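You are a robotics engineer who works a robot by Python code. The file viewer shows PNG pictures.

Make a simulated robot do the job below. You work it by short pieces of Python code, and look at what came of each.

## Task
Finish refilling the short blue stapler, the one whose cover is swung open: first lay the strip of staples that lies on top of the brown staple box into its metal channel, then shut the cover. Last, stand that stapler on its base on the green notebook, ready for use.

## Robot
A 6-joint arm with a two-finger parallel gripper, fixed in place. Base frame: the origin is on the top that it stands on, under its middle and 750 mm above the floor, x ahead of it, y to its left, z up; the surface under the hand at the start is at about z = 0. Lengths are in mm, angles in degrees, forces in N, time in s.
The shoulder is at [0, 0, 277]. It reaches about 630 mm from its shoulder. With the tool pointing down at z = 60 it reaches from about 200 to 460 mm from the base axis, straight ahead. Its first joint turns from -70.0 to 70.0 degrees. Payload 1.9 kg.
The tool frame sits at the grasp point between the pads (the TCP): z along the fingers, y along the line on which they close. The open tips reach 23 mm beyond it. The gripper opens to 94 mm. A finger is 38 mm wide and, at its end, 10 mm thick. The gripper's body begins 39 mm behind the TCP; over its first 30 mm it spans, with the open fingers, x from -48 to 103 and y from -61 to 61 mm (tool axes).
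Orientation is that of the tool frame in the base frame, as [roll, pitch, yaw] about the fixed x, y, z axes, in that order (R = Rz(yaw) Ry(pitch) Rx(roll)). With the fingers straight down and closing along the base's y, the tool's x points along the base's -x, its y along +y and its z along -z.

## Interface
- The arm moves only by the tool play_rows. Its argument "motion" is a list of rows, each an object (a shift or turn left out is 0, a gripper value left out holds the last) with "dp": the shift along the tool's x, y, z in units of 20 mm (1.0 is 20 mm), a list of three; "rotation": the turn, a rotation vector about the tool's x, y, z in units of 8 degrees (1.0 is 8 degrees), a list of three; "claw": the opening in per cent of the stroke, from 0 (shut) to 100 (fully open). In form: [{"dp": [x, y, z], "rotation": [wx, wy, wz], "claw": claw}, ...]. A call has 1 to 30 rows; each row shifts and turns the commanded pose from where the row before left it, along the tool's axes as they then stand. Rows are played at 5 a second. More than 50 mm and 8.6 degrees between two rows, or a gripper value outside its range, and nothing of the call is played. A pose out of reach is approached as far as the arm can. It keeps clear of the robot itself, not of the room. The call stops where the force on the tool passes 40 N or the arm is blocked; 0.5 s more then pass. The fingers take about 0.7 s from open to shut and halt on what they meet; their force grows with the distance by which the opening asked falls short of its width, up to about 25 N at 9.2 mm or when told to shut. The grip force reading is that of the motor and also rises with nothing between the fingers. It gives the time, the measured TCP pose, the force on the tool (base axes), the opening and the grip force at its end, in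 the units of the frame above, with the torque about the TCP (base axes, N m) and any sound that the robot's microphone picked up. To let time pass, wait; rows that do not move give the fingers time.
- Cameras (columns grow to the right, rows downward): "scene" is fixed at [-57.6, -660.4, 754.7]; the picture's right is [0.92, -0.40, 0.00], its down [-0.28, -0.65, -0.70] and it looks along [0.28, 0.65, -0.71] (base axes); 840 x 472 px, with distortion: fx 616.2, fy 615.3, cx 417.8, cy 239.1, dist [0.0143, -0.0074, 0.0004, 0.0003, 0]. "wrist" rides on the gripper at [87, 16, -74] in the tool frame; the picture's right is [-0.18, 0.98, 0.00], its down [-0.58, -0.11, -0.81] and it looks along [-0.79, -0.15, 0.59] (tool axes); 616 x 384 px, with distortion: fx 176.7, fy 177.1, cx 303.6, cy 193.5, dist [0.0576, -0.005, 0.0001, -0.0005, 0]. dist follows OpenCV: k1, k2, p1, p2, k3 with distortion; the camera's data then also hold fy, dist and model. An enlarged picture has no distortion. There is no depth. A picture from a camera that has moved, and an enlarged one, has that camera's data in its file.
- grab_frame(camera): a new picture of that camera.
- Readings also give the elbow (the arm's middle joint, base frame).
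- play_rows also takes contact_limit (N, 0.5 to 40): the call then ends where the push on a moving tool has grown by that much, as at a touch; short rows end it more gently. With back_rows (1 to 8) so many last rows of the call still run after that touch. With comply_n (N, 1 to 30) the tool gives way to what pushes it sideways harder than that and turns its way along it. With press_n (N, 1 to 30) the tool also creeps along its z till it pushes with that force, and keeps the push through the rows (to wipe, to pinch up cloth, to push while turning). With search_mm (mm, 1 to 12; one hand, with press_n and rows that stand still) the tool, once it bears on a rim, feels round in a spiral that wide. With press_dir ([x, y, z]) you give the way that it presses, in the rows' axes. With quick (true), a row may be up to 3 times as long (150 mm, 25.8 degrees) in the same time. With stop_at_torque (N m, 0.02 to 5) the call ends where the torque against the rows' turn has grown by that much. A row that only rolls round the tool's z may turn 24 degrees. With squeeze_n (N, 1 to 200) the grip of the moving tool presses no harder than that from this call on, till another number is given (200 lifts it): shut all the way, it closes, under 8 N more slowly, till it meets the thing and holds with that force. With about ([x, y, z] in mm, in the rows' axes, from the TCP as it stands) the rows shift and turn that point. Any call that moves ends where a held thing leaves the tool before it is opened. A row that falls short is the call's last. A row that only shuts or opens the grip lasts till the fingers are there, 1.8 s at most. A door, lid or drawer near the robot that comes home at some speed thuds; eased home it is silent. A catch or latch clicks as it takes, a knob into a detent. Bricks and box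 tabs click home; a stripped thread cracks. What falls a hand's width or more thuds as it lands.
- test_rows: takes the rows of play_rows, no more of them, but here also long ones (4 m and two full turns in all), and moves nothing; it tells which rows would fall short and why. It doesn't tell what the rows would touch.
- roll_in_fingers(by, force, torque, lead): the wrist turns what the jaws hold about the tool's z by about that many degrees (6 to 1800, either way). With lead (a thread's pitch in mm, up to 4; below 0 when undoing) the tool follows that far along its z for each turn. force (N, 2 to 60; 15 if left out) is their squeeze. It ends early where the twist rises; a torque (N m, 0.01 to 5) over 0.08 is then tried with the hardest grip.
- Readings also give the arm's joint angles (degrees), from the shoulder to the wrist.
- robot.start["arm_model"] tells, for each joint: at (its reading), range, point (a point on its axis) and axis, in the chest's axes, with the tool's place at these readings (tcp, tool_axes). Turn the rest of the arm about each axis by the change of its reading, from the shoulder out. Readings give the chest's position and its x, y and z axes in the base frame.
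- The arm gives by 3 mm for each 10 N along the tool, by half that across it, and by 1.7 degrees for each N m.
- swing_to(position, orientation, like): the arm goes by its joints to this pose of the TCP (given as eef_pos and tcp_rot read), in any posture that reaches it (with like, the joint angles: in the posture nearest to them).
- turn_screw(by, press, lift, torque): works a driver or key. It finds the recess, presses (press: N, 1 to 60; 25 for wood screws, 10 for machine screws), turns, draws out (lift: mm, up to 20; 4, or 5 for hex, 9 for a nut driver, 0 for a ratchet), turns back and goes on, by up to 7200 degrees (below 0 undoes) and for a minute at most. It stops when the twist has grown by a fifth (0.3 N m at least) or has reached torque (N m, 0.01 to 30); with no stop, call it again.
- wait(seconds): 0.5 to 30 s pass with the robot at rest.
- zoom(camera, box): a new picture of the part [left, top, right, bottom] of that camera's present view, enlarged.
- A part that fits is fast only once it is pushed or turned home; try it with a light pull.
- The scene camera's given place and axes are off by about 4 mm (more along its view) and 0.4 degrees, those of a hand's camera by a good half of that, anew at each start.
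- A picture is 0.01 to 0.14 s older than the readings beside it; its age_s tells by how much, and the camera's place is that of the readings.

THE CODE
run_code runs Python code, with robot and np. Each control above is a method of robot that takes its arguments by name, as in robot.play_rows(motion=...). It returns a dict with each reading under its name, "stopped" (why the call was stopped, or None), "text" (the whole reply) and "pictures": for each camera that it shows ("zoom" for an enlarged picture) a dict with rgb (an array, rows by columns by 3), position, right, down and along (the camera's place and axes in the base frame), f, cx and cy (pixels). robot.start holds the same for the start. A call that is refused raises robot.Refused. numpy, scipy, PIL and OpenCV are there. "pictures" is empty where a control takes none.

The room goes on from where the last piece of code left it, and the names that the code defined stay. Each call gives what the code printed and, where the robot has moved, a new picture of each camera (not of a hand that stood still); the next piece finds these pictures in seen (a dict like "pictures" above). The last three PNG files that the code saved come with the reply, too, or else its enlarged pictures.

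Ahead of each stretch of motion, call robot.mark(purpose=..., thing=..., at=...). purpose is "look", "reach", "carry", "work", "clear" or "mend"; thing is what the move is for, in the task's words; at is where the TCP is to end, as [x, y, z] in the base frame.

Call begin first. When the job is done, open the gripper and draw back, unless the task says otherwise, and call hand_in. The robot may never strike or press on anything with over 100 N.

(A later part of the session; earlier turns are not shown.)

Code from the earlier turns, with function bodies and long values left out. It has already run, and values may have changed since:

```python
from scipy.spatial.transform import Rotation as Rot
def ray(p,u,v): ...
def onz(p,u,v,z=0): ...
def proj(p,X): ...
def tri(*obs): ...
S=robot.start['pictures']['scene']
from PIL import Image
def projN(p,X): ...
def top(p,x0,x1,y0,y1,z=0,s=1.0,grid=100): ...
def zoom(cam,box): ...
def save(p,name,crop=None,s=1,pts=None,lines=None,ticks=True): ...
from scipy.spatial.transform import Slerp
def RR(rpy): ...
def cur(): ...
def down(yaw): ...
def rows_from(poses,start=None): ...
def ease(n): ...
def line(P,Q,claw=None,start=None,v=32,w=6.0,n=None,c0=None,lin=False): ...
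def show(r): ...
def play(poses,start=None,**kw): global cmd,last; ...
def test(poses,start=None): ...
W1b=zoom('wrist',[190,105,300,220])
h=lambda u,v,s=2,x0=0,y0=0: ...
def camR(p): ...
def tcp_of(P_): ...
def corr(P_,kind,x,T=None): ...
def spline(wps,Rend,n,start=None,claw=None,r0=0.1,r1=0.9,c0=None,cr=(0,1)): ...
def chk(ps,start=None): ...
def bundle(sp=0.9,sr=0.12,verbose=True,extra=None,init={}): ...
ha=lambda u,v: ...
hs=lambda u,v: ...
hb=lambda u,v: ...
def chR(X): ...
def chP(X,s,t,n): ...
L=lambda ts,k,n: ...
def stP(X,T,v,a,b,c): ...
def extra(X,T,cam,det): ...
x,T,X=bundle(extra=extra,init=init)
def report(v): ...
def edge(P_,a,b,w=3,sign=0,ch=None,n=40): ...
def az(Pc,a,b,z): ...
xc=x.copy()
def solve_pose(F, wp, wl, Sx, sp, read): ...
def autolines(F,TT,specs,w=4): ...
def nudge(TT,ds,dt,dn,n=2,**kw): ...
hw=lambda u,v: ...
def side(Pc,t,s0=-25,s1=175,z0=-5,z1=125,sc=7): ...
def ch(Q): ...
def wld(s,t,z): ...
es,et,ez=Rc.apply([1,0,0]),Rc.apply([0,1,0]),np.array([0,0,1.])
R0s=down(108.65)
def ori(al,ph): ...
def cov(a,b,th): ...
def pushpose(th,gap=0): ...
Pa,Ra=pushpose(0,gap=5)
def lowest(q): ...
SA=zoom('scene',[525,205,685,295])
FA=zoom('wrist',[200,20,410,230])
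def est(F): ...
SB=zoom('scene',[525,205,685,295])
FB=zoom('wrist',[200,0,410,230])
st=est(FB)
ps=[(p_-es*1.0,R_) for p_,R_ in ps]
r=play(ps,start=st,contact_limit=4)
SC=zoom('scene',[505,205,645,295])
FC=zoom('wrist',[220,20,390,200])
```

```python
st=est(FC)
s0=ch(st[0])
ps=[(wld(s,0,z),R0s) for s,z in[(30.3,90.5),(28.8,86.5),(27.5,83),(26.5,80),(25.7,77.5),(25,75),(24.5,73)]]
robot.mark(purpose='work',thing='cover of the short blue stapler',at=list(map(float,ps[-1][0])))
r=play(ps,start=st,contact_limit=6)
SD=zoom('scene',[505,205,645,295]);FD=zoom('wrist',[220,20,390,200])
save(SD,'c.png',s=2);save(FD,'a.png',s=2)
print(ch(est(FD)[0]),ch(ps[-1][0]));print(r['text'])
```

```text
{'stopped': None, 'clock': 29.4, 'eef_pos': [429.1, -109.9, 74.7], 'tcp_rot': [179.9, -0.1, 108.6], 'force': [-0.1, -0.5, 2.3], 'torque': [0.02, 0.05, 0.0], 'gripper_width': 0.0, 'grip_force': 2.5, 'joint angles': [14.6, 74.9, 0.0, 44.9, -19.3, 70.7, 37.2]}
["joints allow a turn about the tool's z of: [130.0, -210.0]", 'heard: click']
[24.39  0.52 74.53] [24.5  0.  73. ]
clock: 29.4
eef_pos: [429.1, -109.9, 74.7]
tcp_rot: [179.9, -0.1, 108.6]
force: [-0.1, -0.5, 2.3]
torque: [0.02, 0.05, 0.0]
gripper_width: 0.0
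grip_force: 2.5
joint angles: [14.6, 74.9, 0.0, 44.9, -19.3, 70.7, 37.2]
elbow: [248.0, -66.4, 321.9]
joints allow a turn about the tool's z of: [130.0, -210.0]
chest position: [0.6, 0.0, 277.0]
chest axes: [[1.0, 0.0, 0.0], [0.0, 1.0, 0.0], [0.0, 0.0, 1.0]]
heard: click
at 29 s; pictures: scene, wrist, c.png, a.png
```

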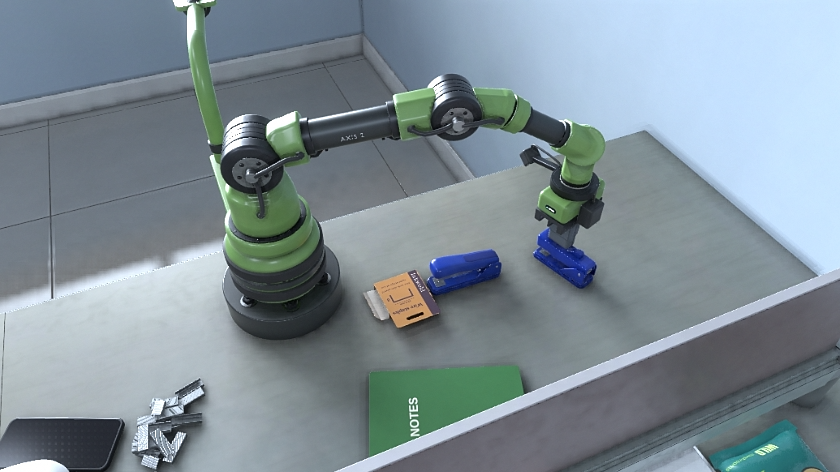

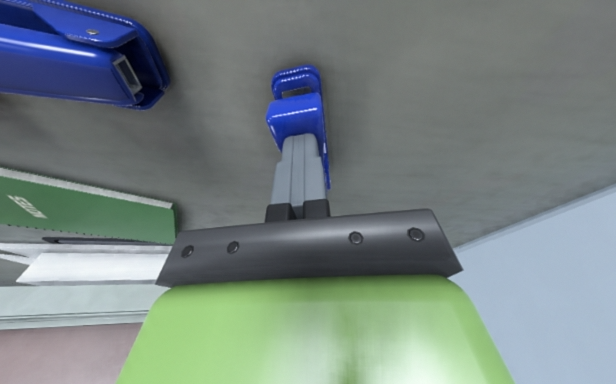

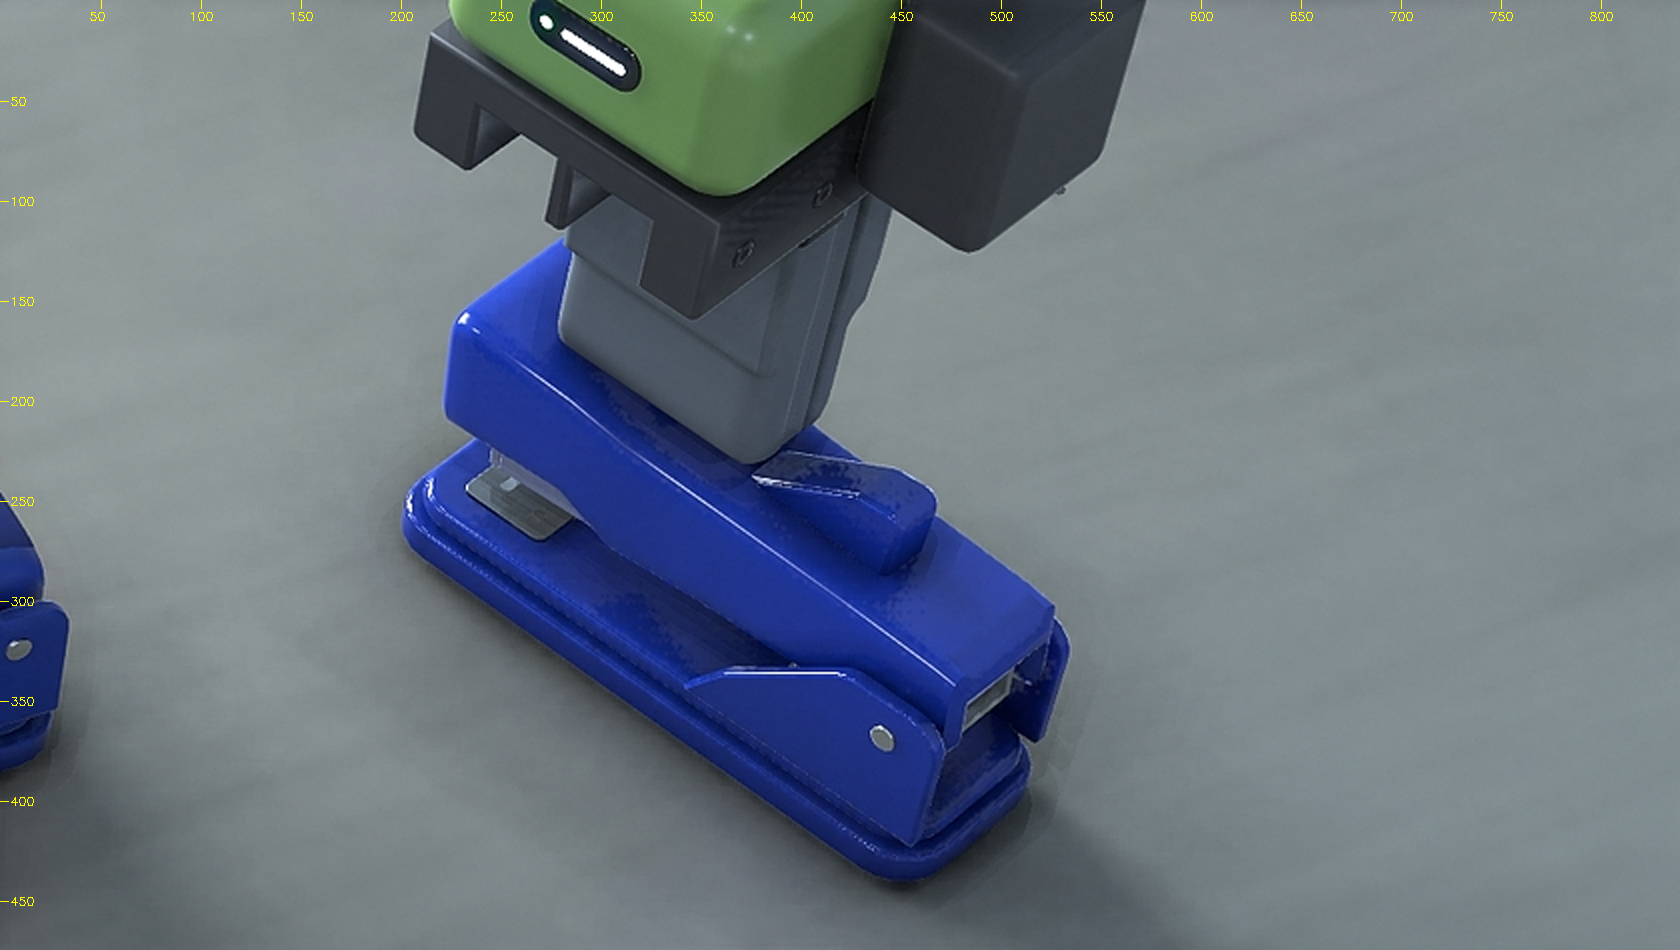

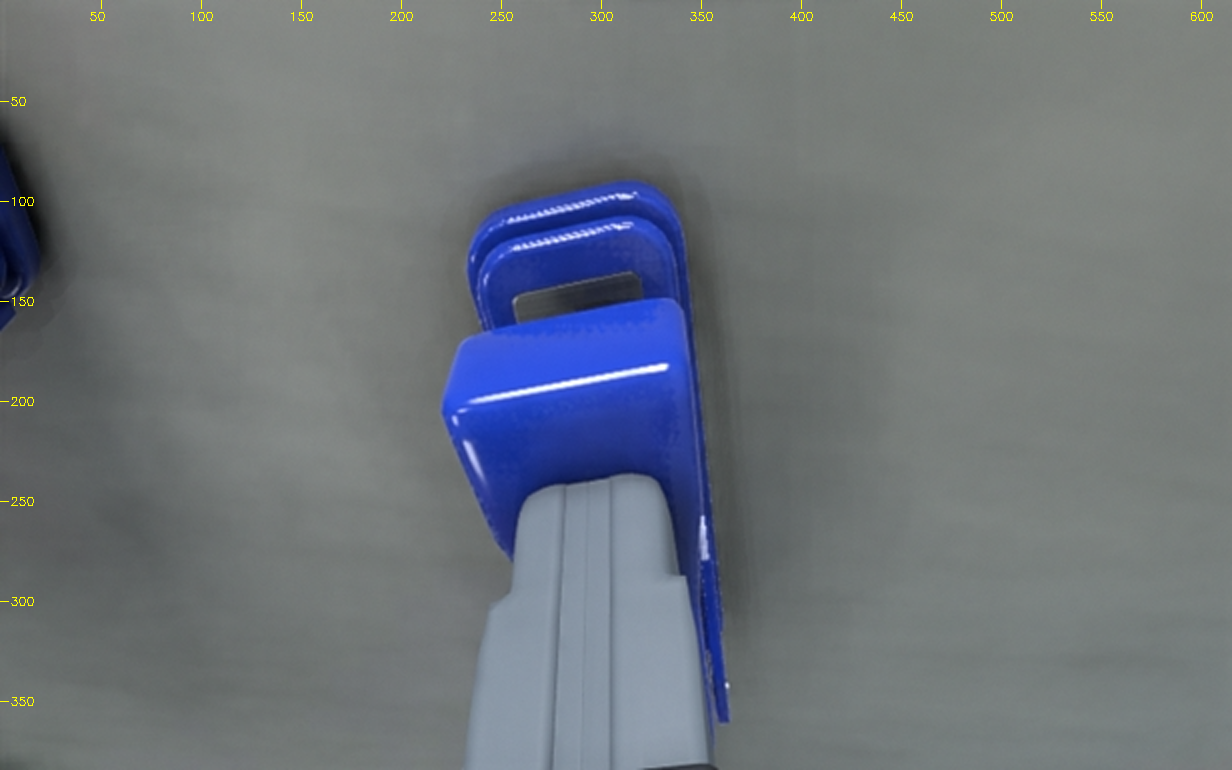

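```python
st=est(FD)
Rg=ori(12,0)
ps=[(wld(25,0,81),R0s,0),(wld(27,0,88),ori(2,0),12),(wld(32,0,93),ori(6,0),35),(wld(38,0,94),ori(10,0),55),(wld(42,0,92),Rg,58)]
gp=wld(55.2,0,34)
print(robot.test_rows(motion=rows_from(ps+line(gp,Rg,start=ps[-1][:2],n=4,c0=58),st))['text'])
robot.mark(purpose='reach',thing='short blue stapler',at=list(map(float,ps[-1][0])))
r=play(ps,start=st)
SE=zoom('scene',[505,205,645,295]);FE=zoom('wrist',[220,20,390,200]);FN=zoom('wrist',[0,110,200,270]);SN=zoom('scene',[350,345,550,460])
save(SE,'c.png',s=2);save(FE,'a.png',s=2);save(FN,'b.png',s=2)
TE=est(FE);print(ch(TE[0]),ch(ps[-1][0]))
```

```text
every row is in reach
{'stopped': None, 'clock': 30.9, 'eef_pos': [434.1, -127.7, 90.0], 'tcp_rot': [-179.7, 11.9, 108.8], 'force': [-0.3, -0.5, 0.1], 'torque': [0.02, 0.0, -0.01], 'gripper_width': 54.8, 'grip_force': 0.1, 'joint angles': [12.6, 70.0, 0.0, 52.5, -29.5, 60.9, 49.8]}
["joints allow a turn about the tool's z of: [120.0, -220.0]"]
[42.28  0.13 90.13] [42.  0. 92.]
at 31 s; pictures: scene, wrist, c.png, a.png, b.png
```

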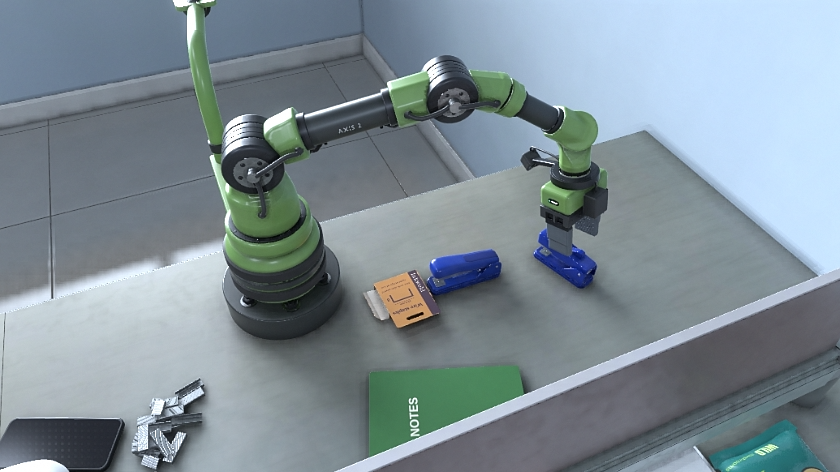

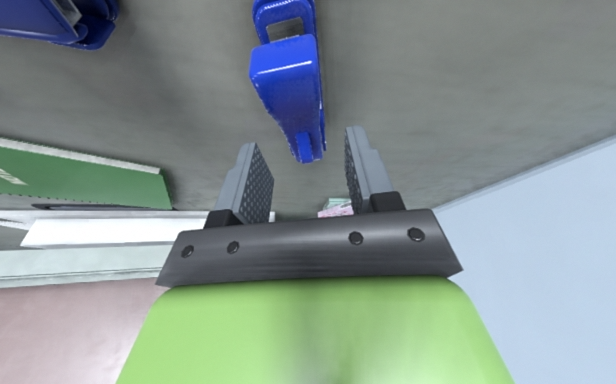

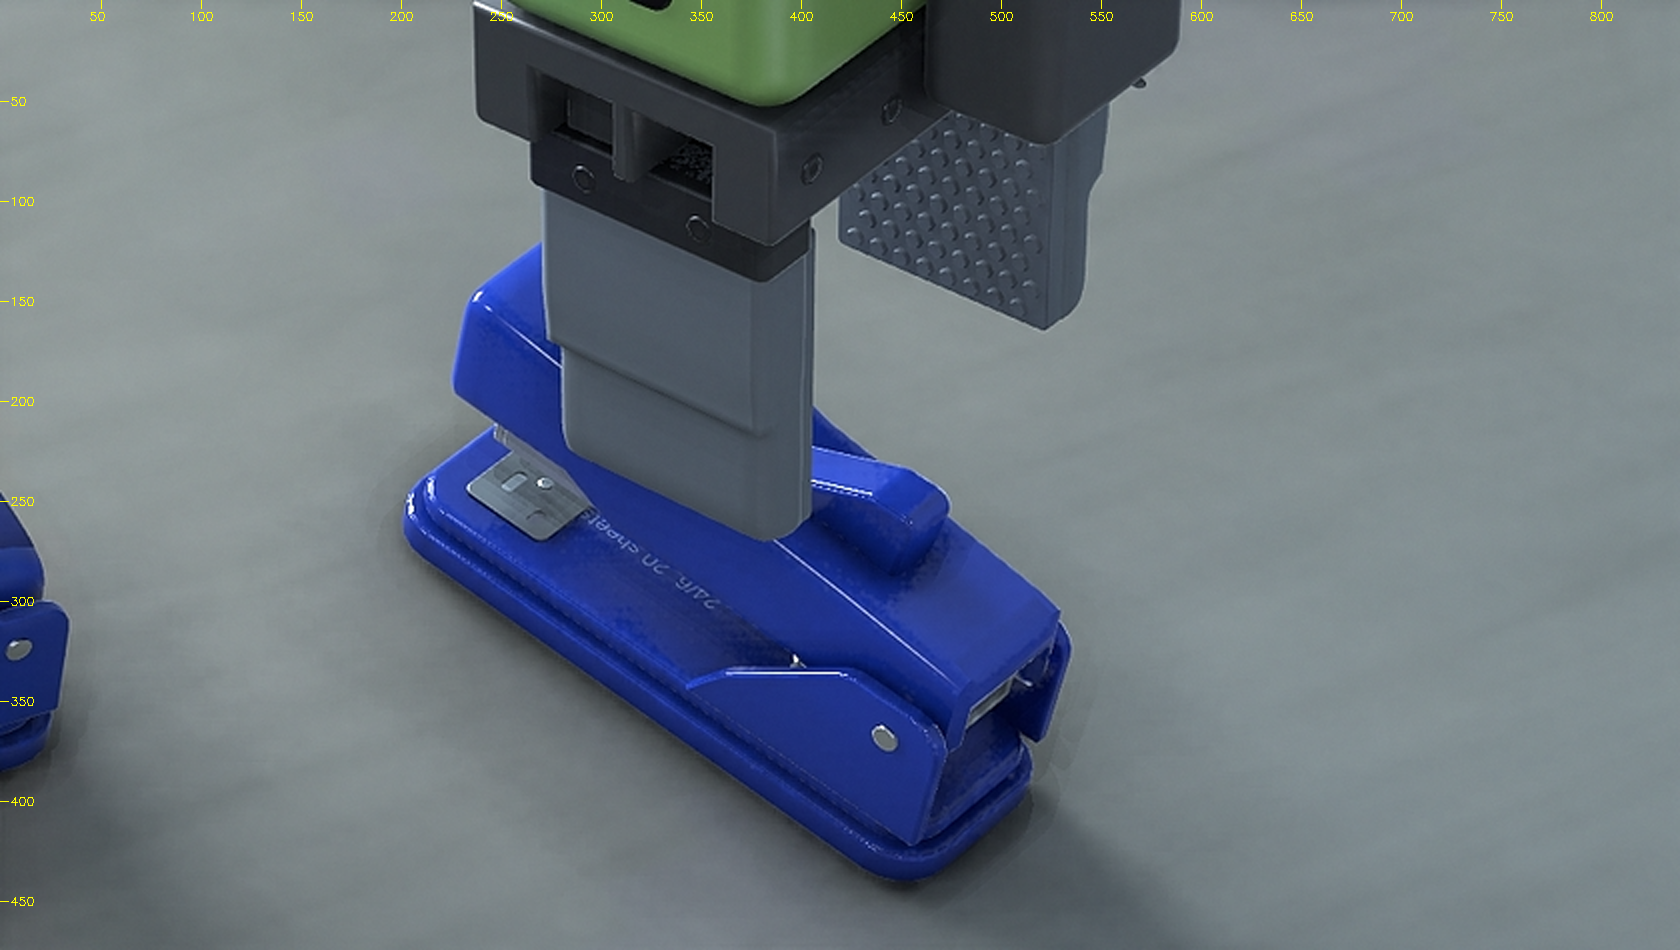

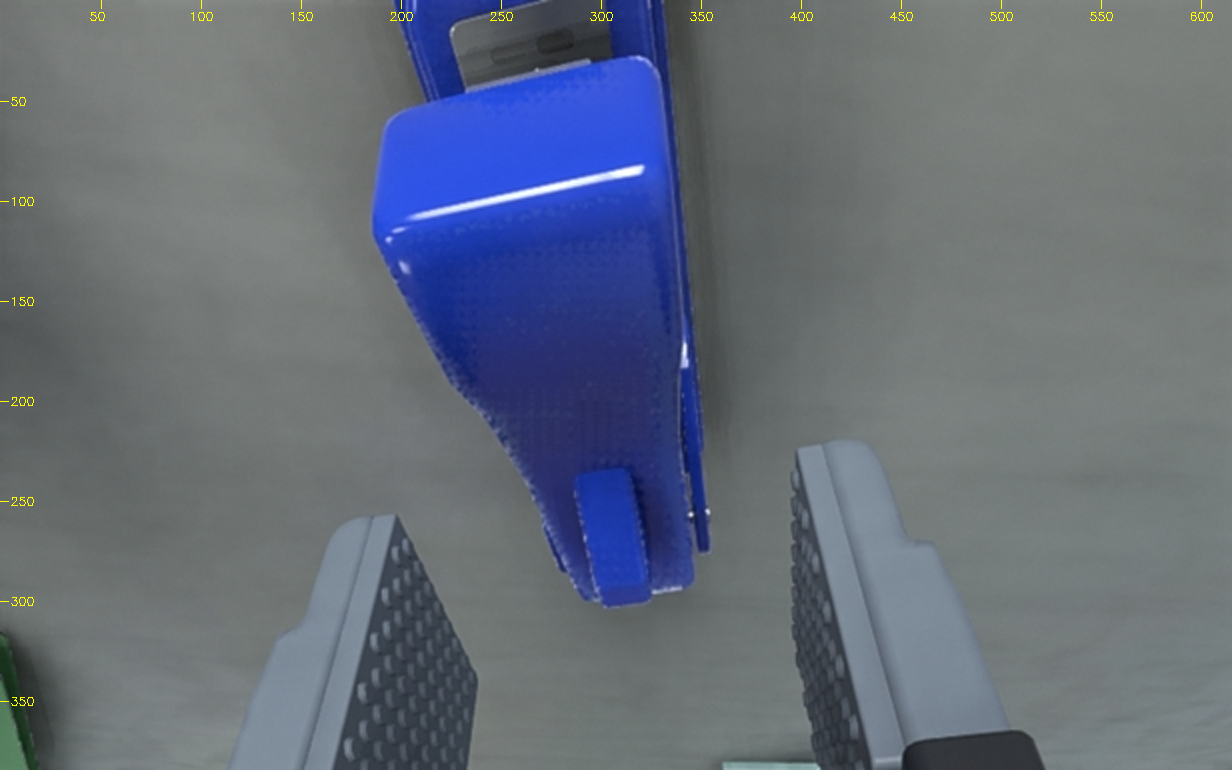

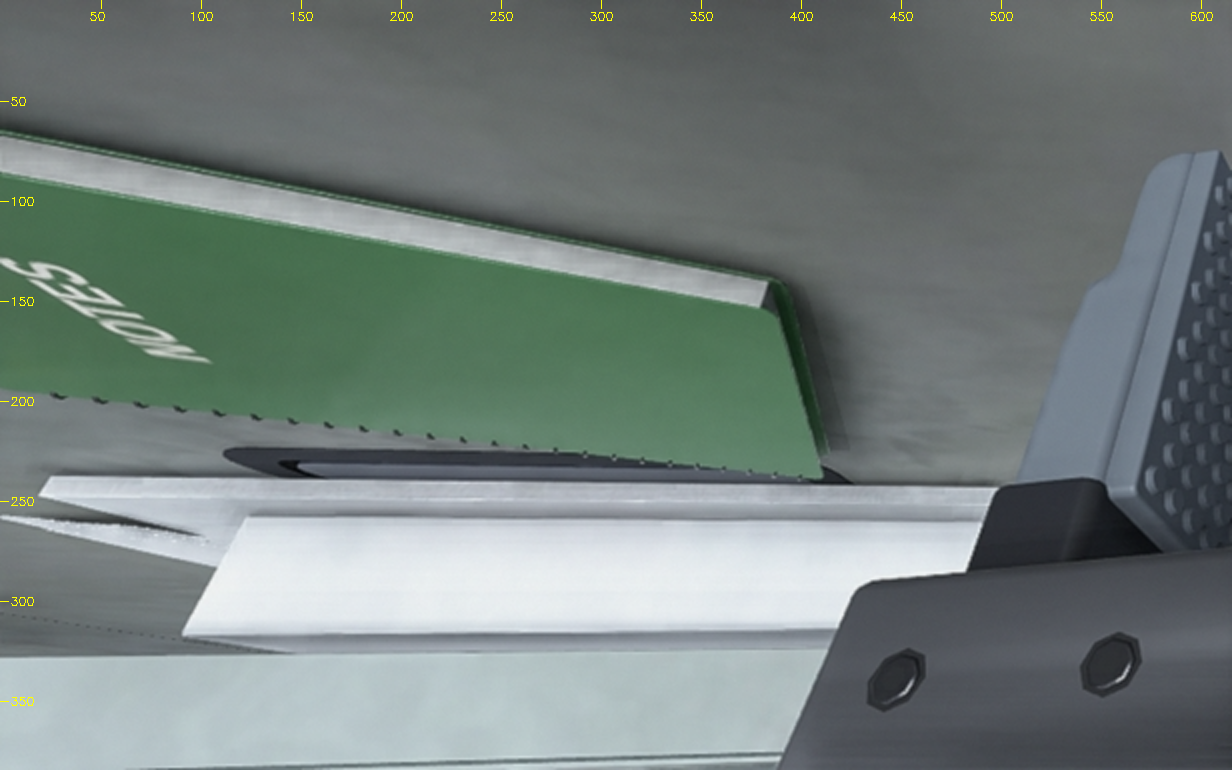

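```python
CN=corr(SN,'s',xc);CFN=corr(FN,'w',xc,TE);CW1=corr(W1b,'w',xc,T[1])
Image.fromarray(side(corr(SE,'s',xc),-13.5,s1=120,z1=90,sc=8)).save('a.png')
save(SN,'b.png',s=2)
print('near right bottom/top',onz(CFN,*h(786,280),0),[onz(CFN,*h(775,310),z) for z in(10,13,16)])
print('far right top',[onz(CFN,*h(824,480),z) for z in(10,13,16)])
print('near left bottom/top',onz(CW1,*h(334,414),0),[onz(CW1,*h(327,434),z) for z in(10,13,16)])
print('far left top',[onz(CW1,*h(274,627),z) for z in(10,13,16)])
CSr=corr(S,'s',xc)
print('scene',[onz(CSr,369.5,372,z) for z in(10,13,16)],[onz(CSr,519,365,z) for z in(10,13,16)])
print('pin now',ch(onz(corr(SE,'s',xc),*h(885,738),28.4)))
```

```text
near right bottom/top [ 263.22 -268.72    0.  ] [array([ 263.08, -268.56,   10.  ]), array([ 266.59, -263.14,   13.  ]), array([ 270.1 , -257.73,   16.  ])]
far right top [array([ 208.85, -413.73,   10.  ]), array([ 213.59, -405.02,   13.  ]), array([ 218.33, -396.3 ,   16.  ])]
near left bottom/top [  66.77 -197.56    0.  ] [array([  67.47, -197.51,   10.  ]), array([  69.17, -193.87,   13.  ]), array([  70.86, -190.23,   16.  ])]
far left top [array([  15.62, -337.89,   10.  ]), array([  17.83, -332.86,   13.  ]), array([  20.04, -327.83,   16.  ])]
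scene [array([  69.79, -194.28,   10.  ]), array([  69.28, -196.15,   13.  ]), array([  68.77, -198.01,   16.  ])] [array([ 268.12, -267.49,   10.  ]), array([ 266.81, -269.06,   13.  ]), array([ 265.5 , -270.64,   16.  ])]
pin now [ 81.85 -16.93  28.4 ]
at 31 s; pictures: a.png, b.png
```

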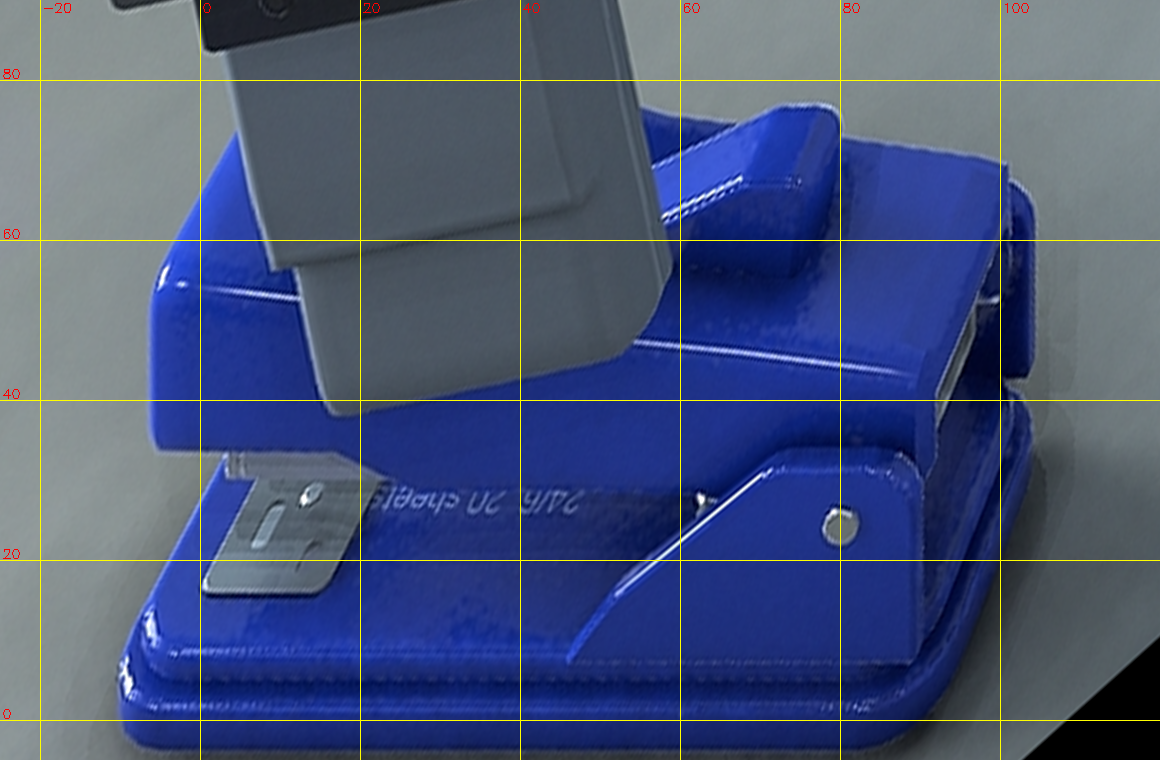

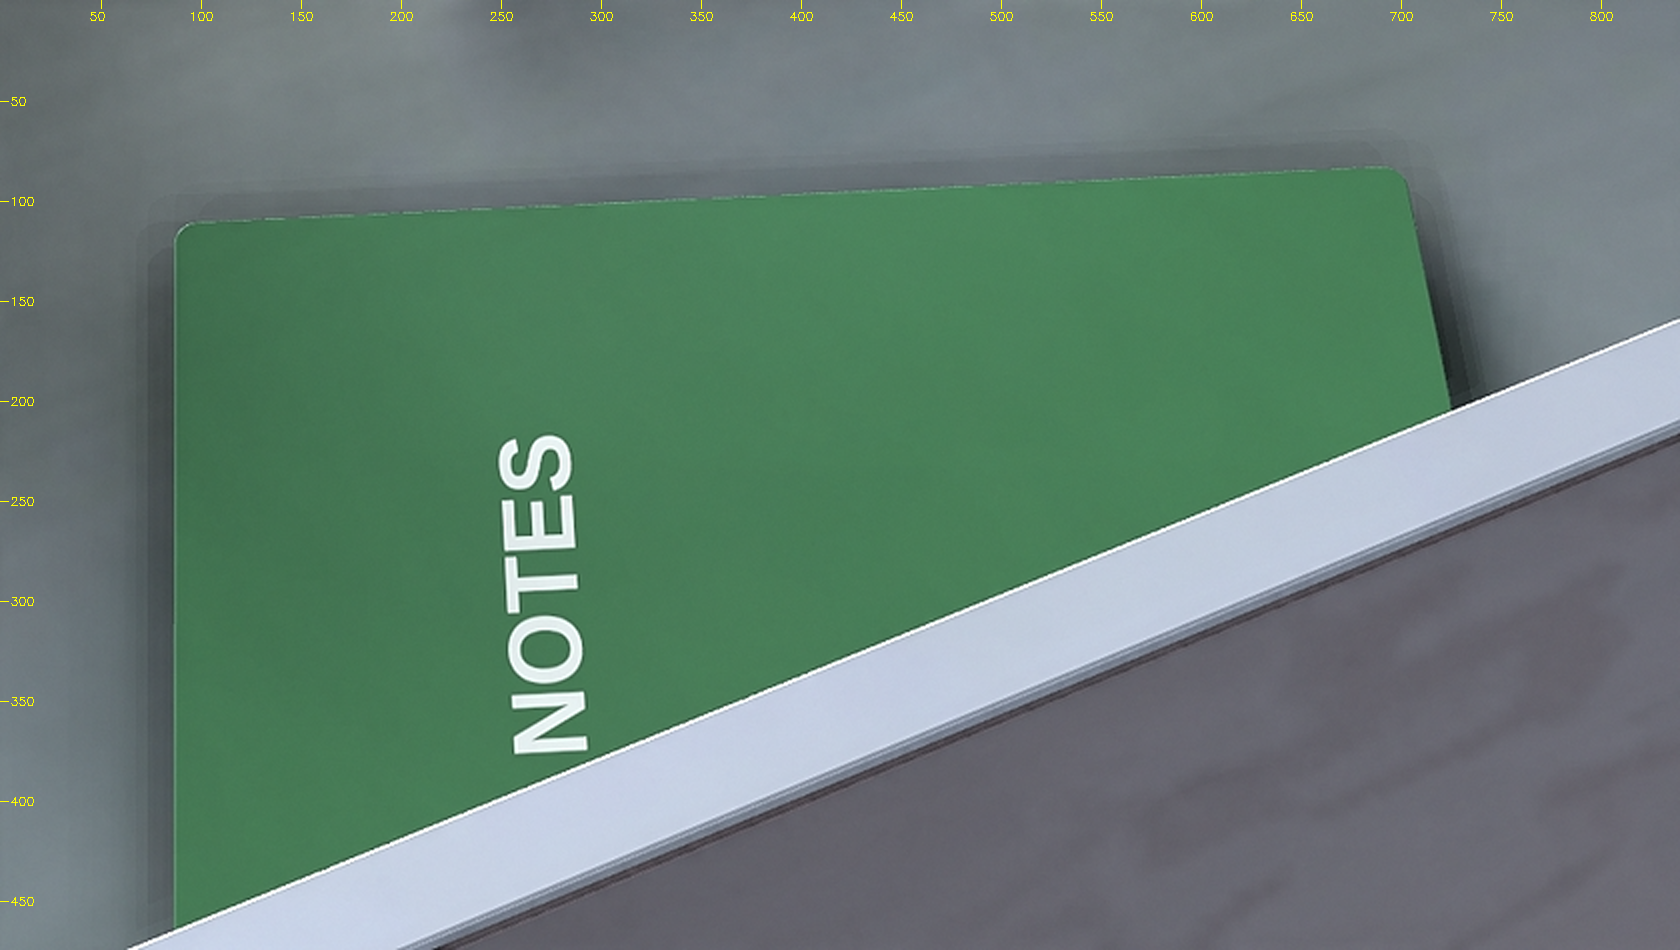

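```python
gp=wld(55.5,0,34)
robot.mark(purpose='reach',thing='short blue stapler',at=list(map(float,gp)))
ps=line(gp,Rg,start=TE,n=5,claw=50)
r=play(ps,start=TE)
SG=zoom('scene',[505,205,645,295]);FG=zoom('wrist',[200,20,410,230])
save(SG,'c.png',s=2);save(FG,'a.png',s=2)
TG=est(FG);print(ch(TG[0]),ch(gp))
```

```text
{'stopped': None, 'clock': 32.3, 'eef_pos': [438.2, -141.2, 34.0], 'tcp_rot': [179.9, 12.4, 108.8], 'force': [0.5, -0.2, -0.8], 'torque': [-0.03, 0.02, 0.03], 'gripper_width': 46.8, 'grip_force': 0.1, 'joint angles': [14.2, 82.0, 0.0, 41.7, -29.1, 58.7, 49.3]}
["joints allow a turn about the tool's z of: [120.0, -220.0]"]
[56.91 -0.57 33.73] [55.5 -0.  34. ]
at 32 s; pictures: scene, wrist, c.png, a.png
```

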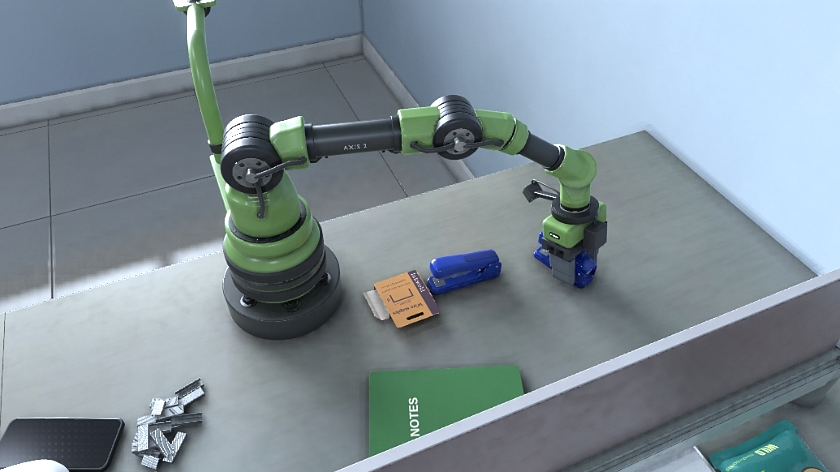

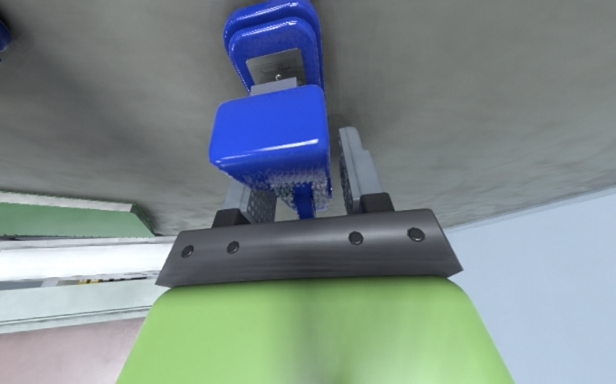

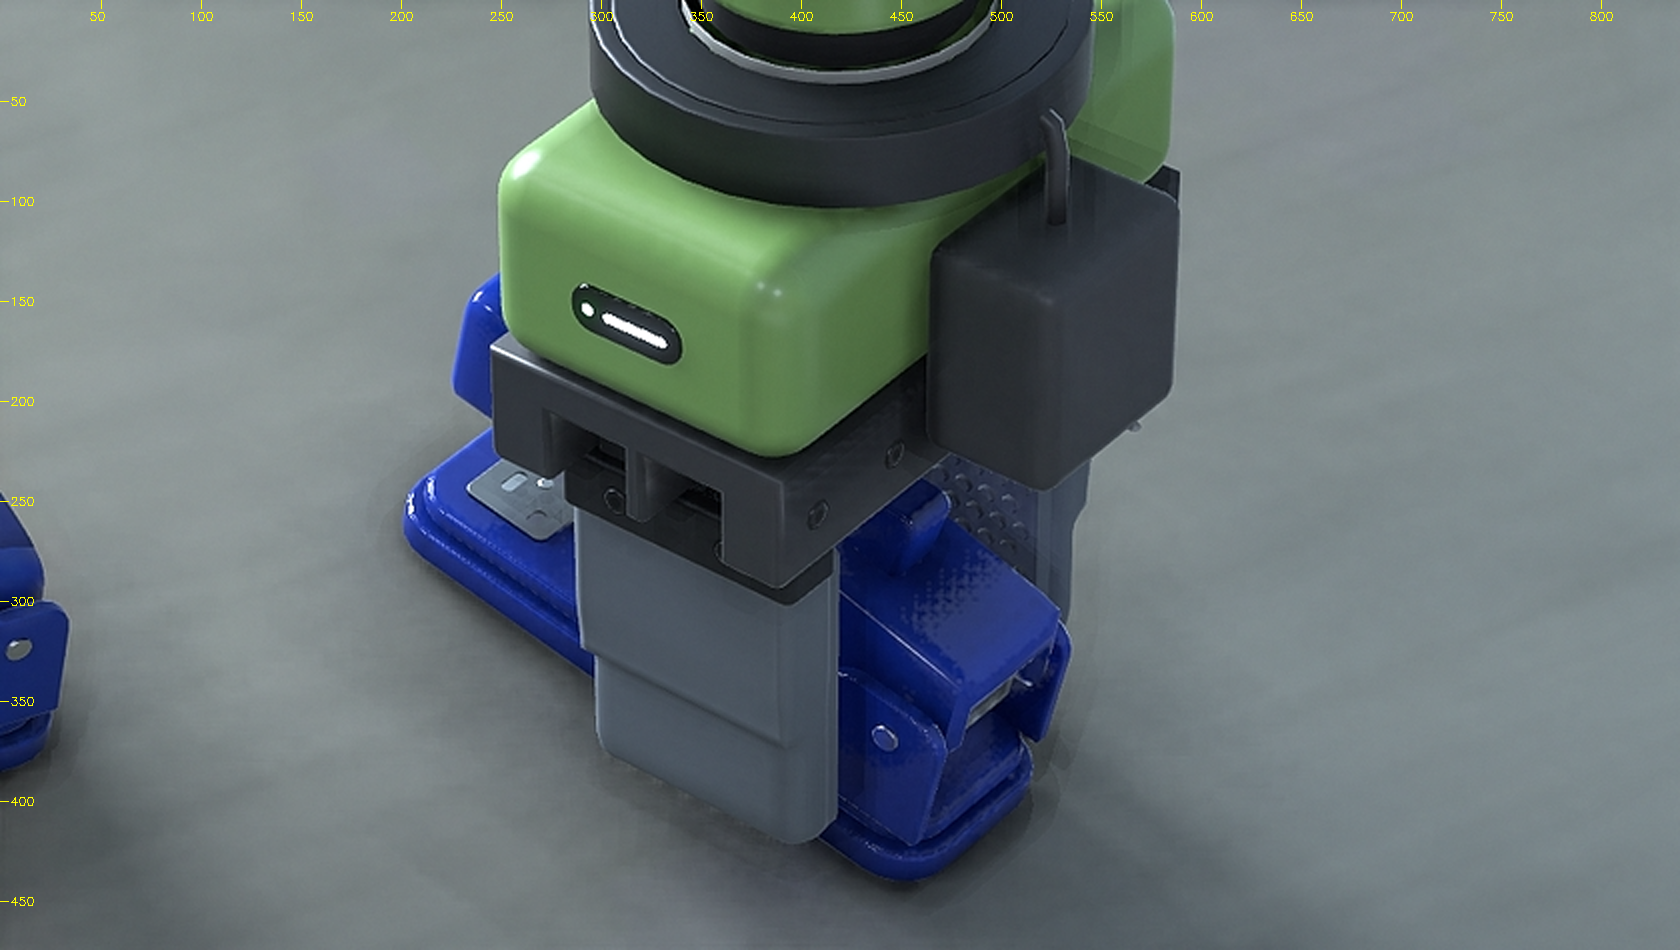

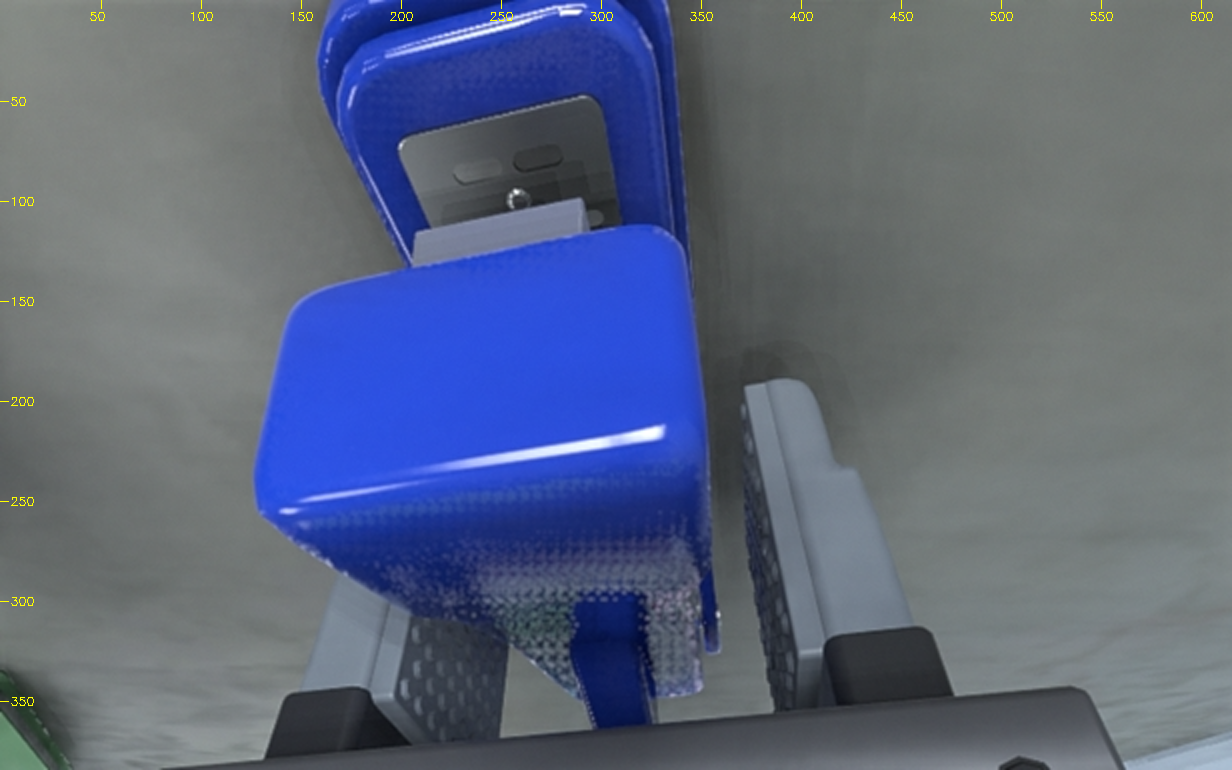

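```python
robot.mark(purpose='reach',thing='short blue stapler',at=list(map(float,gp)))
r=robot.play_rows(motion=[{'claw':0}],squeeze_n=18);last=r;show(r)
FH=zoom('wrist',[200,20,410,230]);save(FH,'a.png',s=2)
TH=est(FH)
dyaw=-20.1+71.35
Rp=Rot.from_euler('z',dyaw,degrees=True)*TH[1]
e2=np.array([np.cos(np.radians(-20.1)),np.sin(np.radians(-20.1)),0])
pp=np.array([141,-302,0])+e2*(22+17)+[0,0,TH[0][2]+11];print(pp)
p=TH[0]
ps=spline([p+[-2,-2,26],[335,-235,88],pp+[14,6,30],pp+[0,0,7]],Rp,16,start=TH,r0=0.12,r1=0.88)
for q in ps: print(q[0])
chk(ps+[(pp,Rp),(pp+[0,0,90],Rp)],TH)
```

```text
{'stopped': None, 'clock': 33.0, 'eef_pos': [439.2, -141.3, 33.2], 'tcp_rot': [179.9, 12.4, 108.8], 'force': [-0.5, -0.9, -0.1], 'torque': [0.04, 0.01, 0.01], 'gripper_width': 35.3, 'grip_force': 16.3, 'joint angles': [14.2, 81.8, 0.0, 42.3, -29.0, 58.3, 49.5]}
['mean force: [-0.29, 0.33, -0.07]', "joints allow a turn about the tool's z of: [120.0, -220.0]"]
[ 177.62 -315.4    44.15]
[ 438.33 -141.28   41.59]
[ 437.48 -142.13   52.91]
[ 435.42 -144.21   61.76]
[ 426.28 -153.48   69.46]
[ 408.12 -171.48   76.91]
[ 382.79 -195.48   83.12]
[ 354.29 -220.36   87.08]
[ 327.41 -240.02   87.95]
[ 297.07 -257.91   87.09]
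[ 264.51 -275.02   85.19]
[ 234.47 -289.71   82.4 ]
[ 210.53 -300.88   78.96]
[ 194.58 -308.09   75.19]
[ 185.67 -312.05   68.81]
[ 180.38 -314.34   58.65]
[ 177.62 -315.4    51.15]
18 rows; max step 90.0 max turn 5.6
every row is in reach
at 33 s; pictures: scene, wrist, a.png
```

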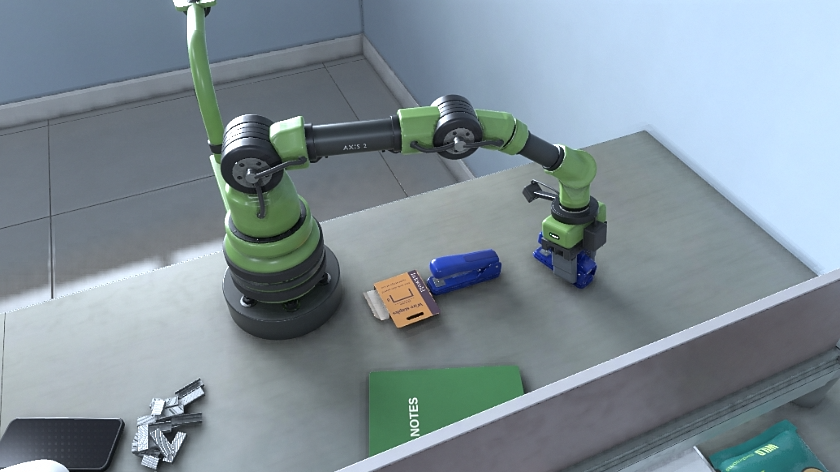

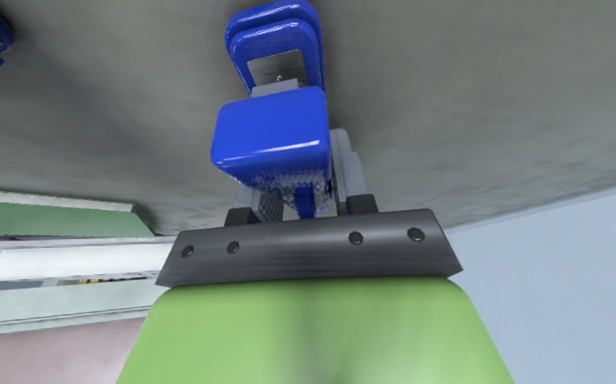

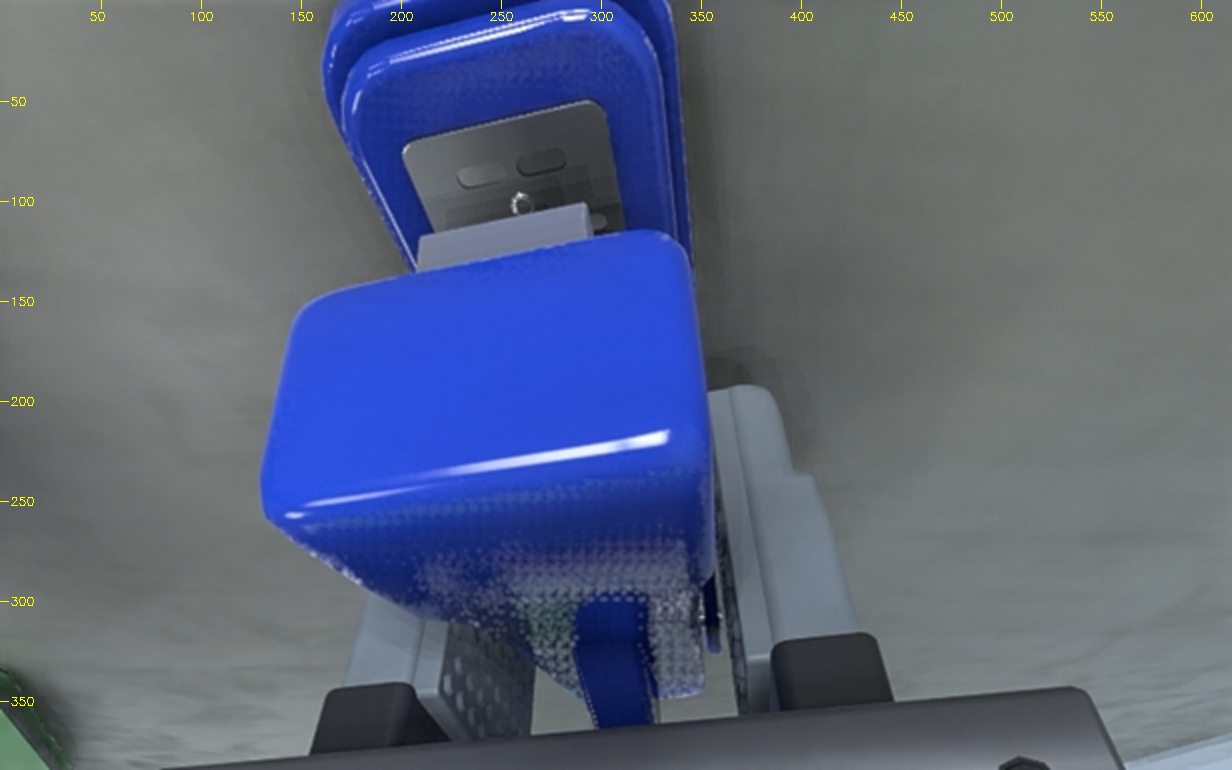

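```python
ps=spline([p+[-2,-2,26],[335,-235,88],pp+[14,6,32],pp+[0,0,9]],Rp,16,start=TH,r0=0.12,r1=0.88)
robot.mark(purpose='carry',thing='short blue stapler',at=list(map(float,pp)))
r=play(ps,start=TH)
FI=zoom('wrist',[200,20,410,230]);SI=zoom('scene',[350,320,550,450]);save(FI,'a.png',s=2);save(SI,'c.png',s=2)
TI=est(FI);print(TI[0],TI[1].as_euler('xyz',degrees=True),Rp.as_euler('xyz',degrees=True))
```

```text
{'stopped': None, 'clock': 36.7, 'eef_pos': [176.9, -313.5, 54.3], 'tcp_rot': [179.7, 12.2, 159.8], 'force': [0.0, 0.3, -1.2], 'torque': [-0.01, -0.04, 0.05], 'gripper_width': 35.3, 'grip_force': 16.6, 'joint angles': [64.6, 58.1, 0.0, 98.5, 26.1, 19.8, -78.6]}
["joints allow a turn about the tool's z of: [250.0, -90.0]"]
[ 176.54 -313.18   53.3 ] [179.7   12.21 159.81] [179.92  12.32 160.11]
at 37 s; pictures: scene, wrist, a.png, c.png
```

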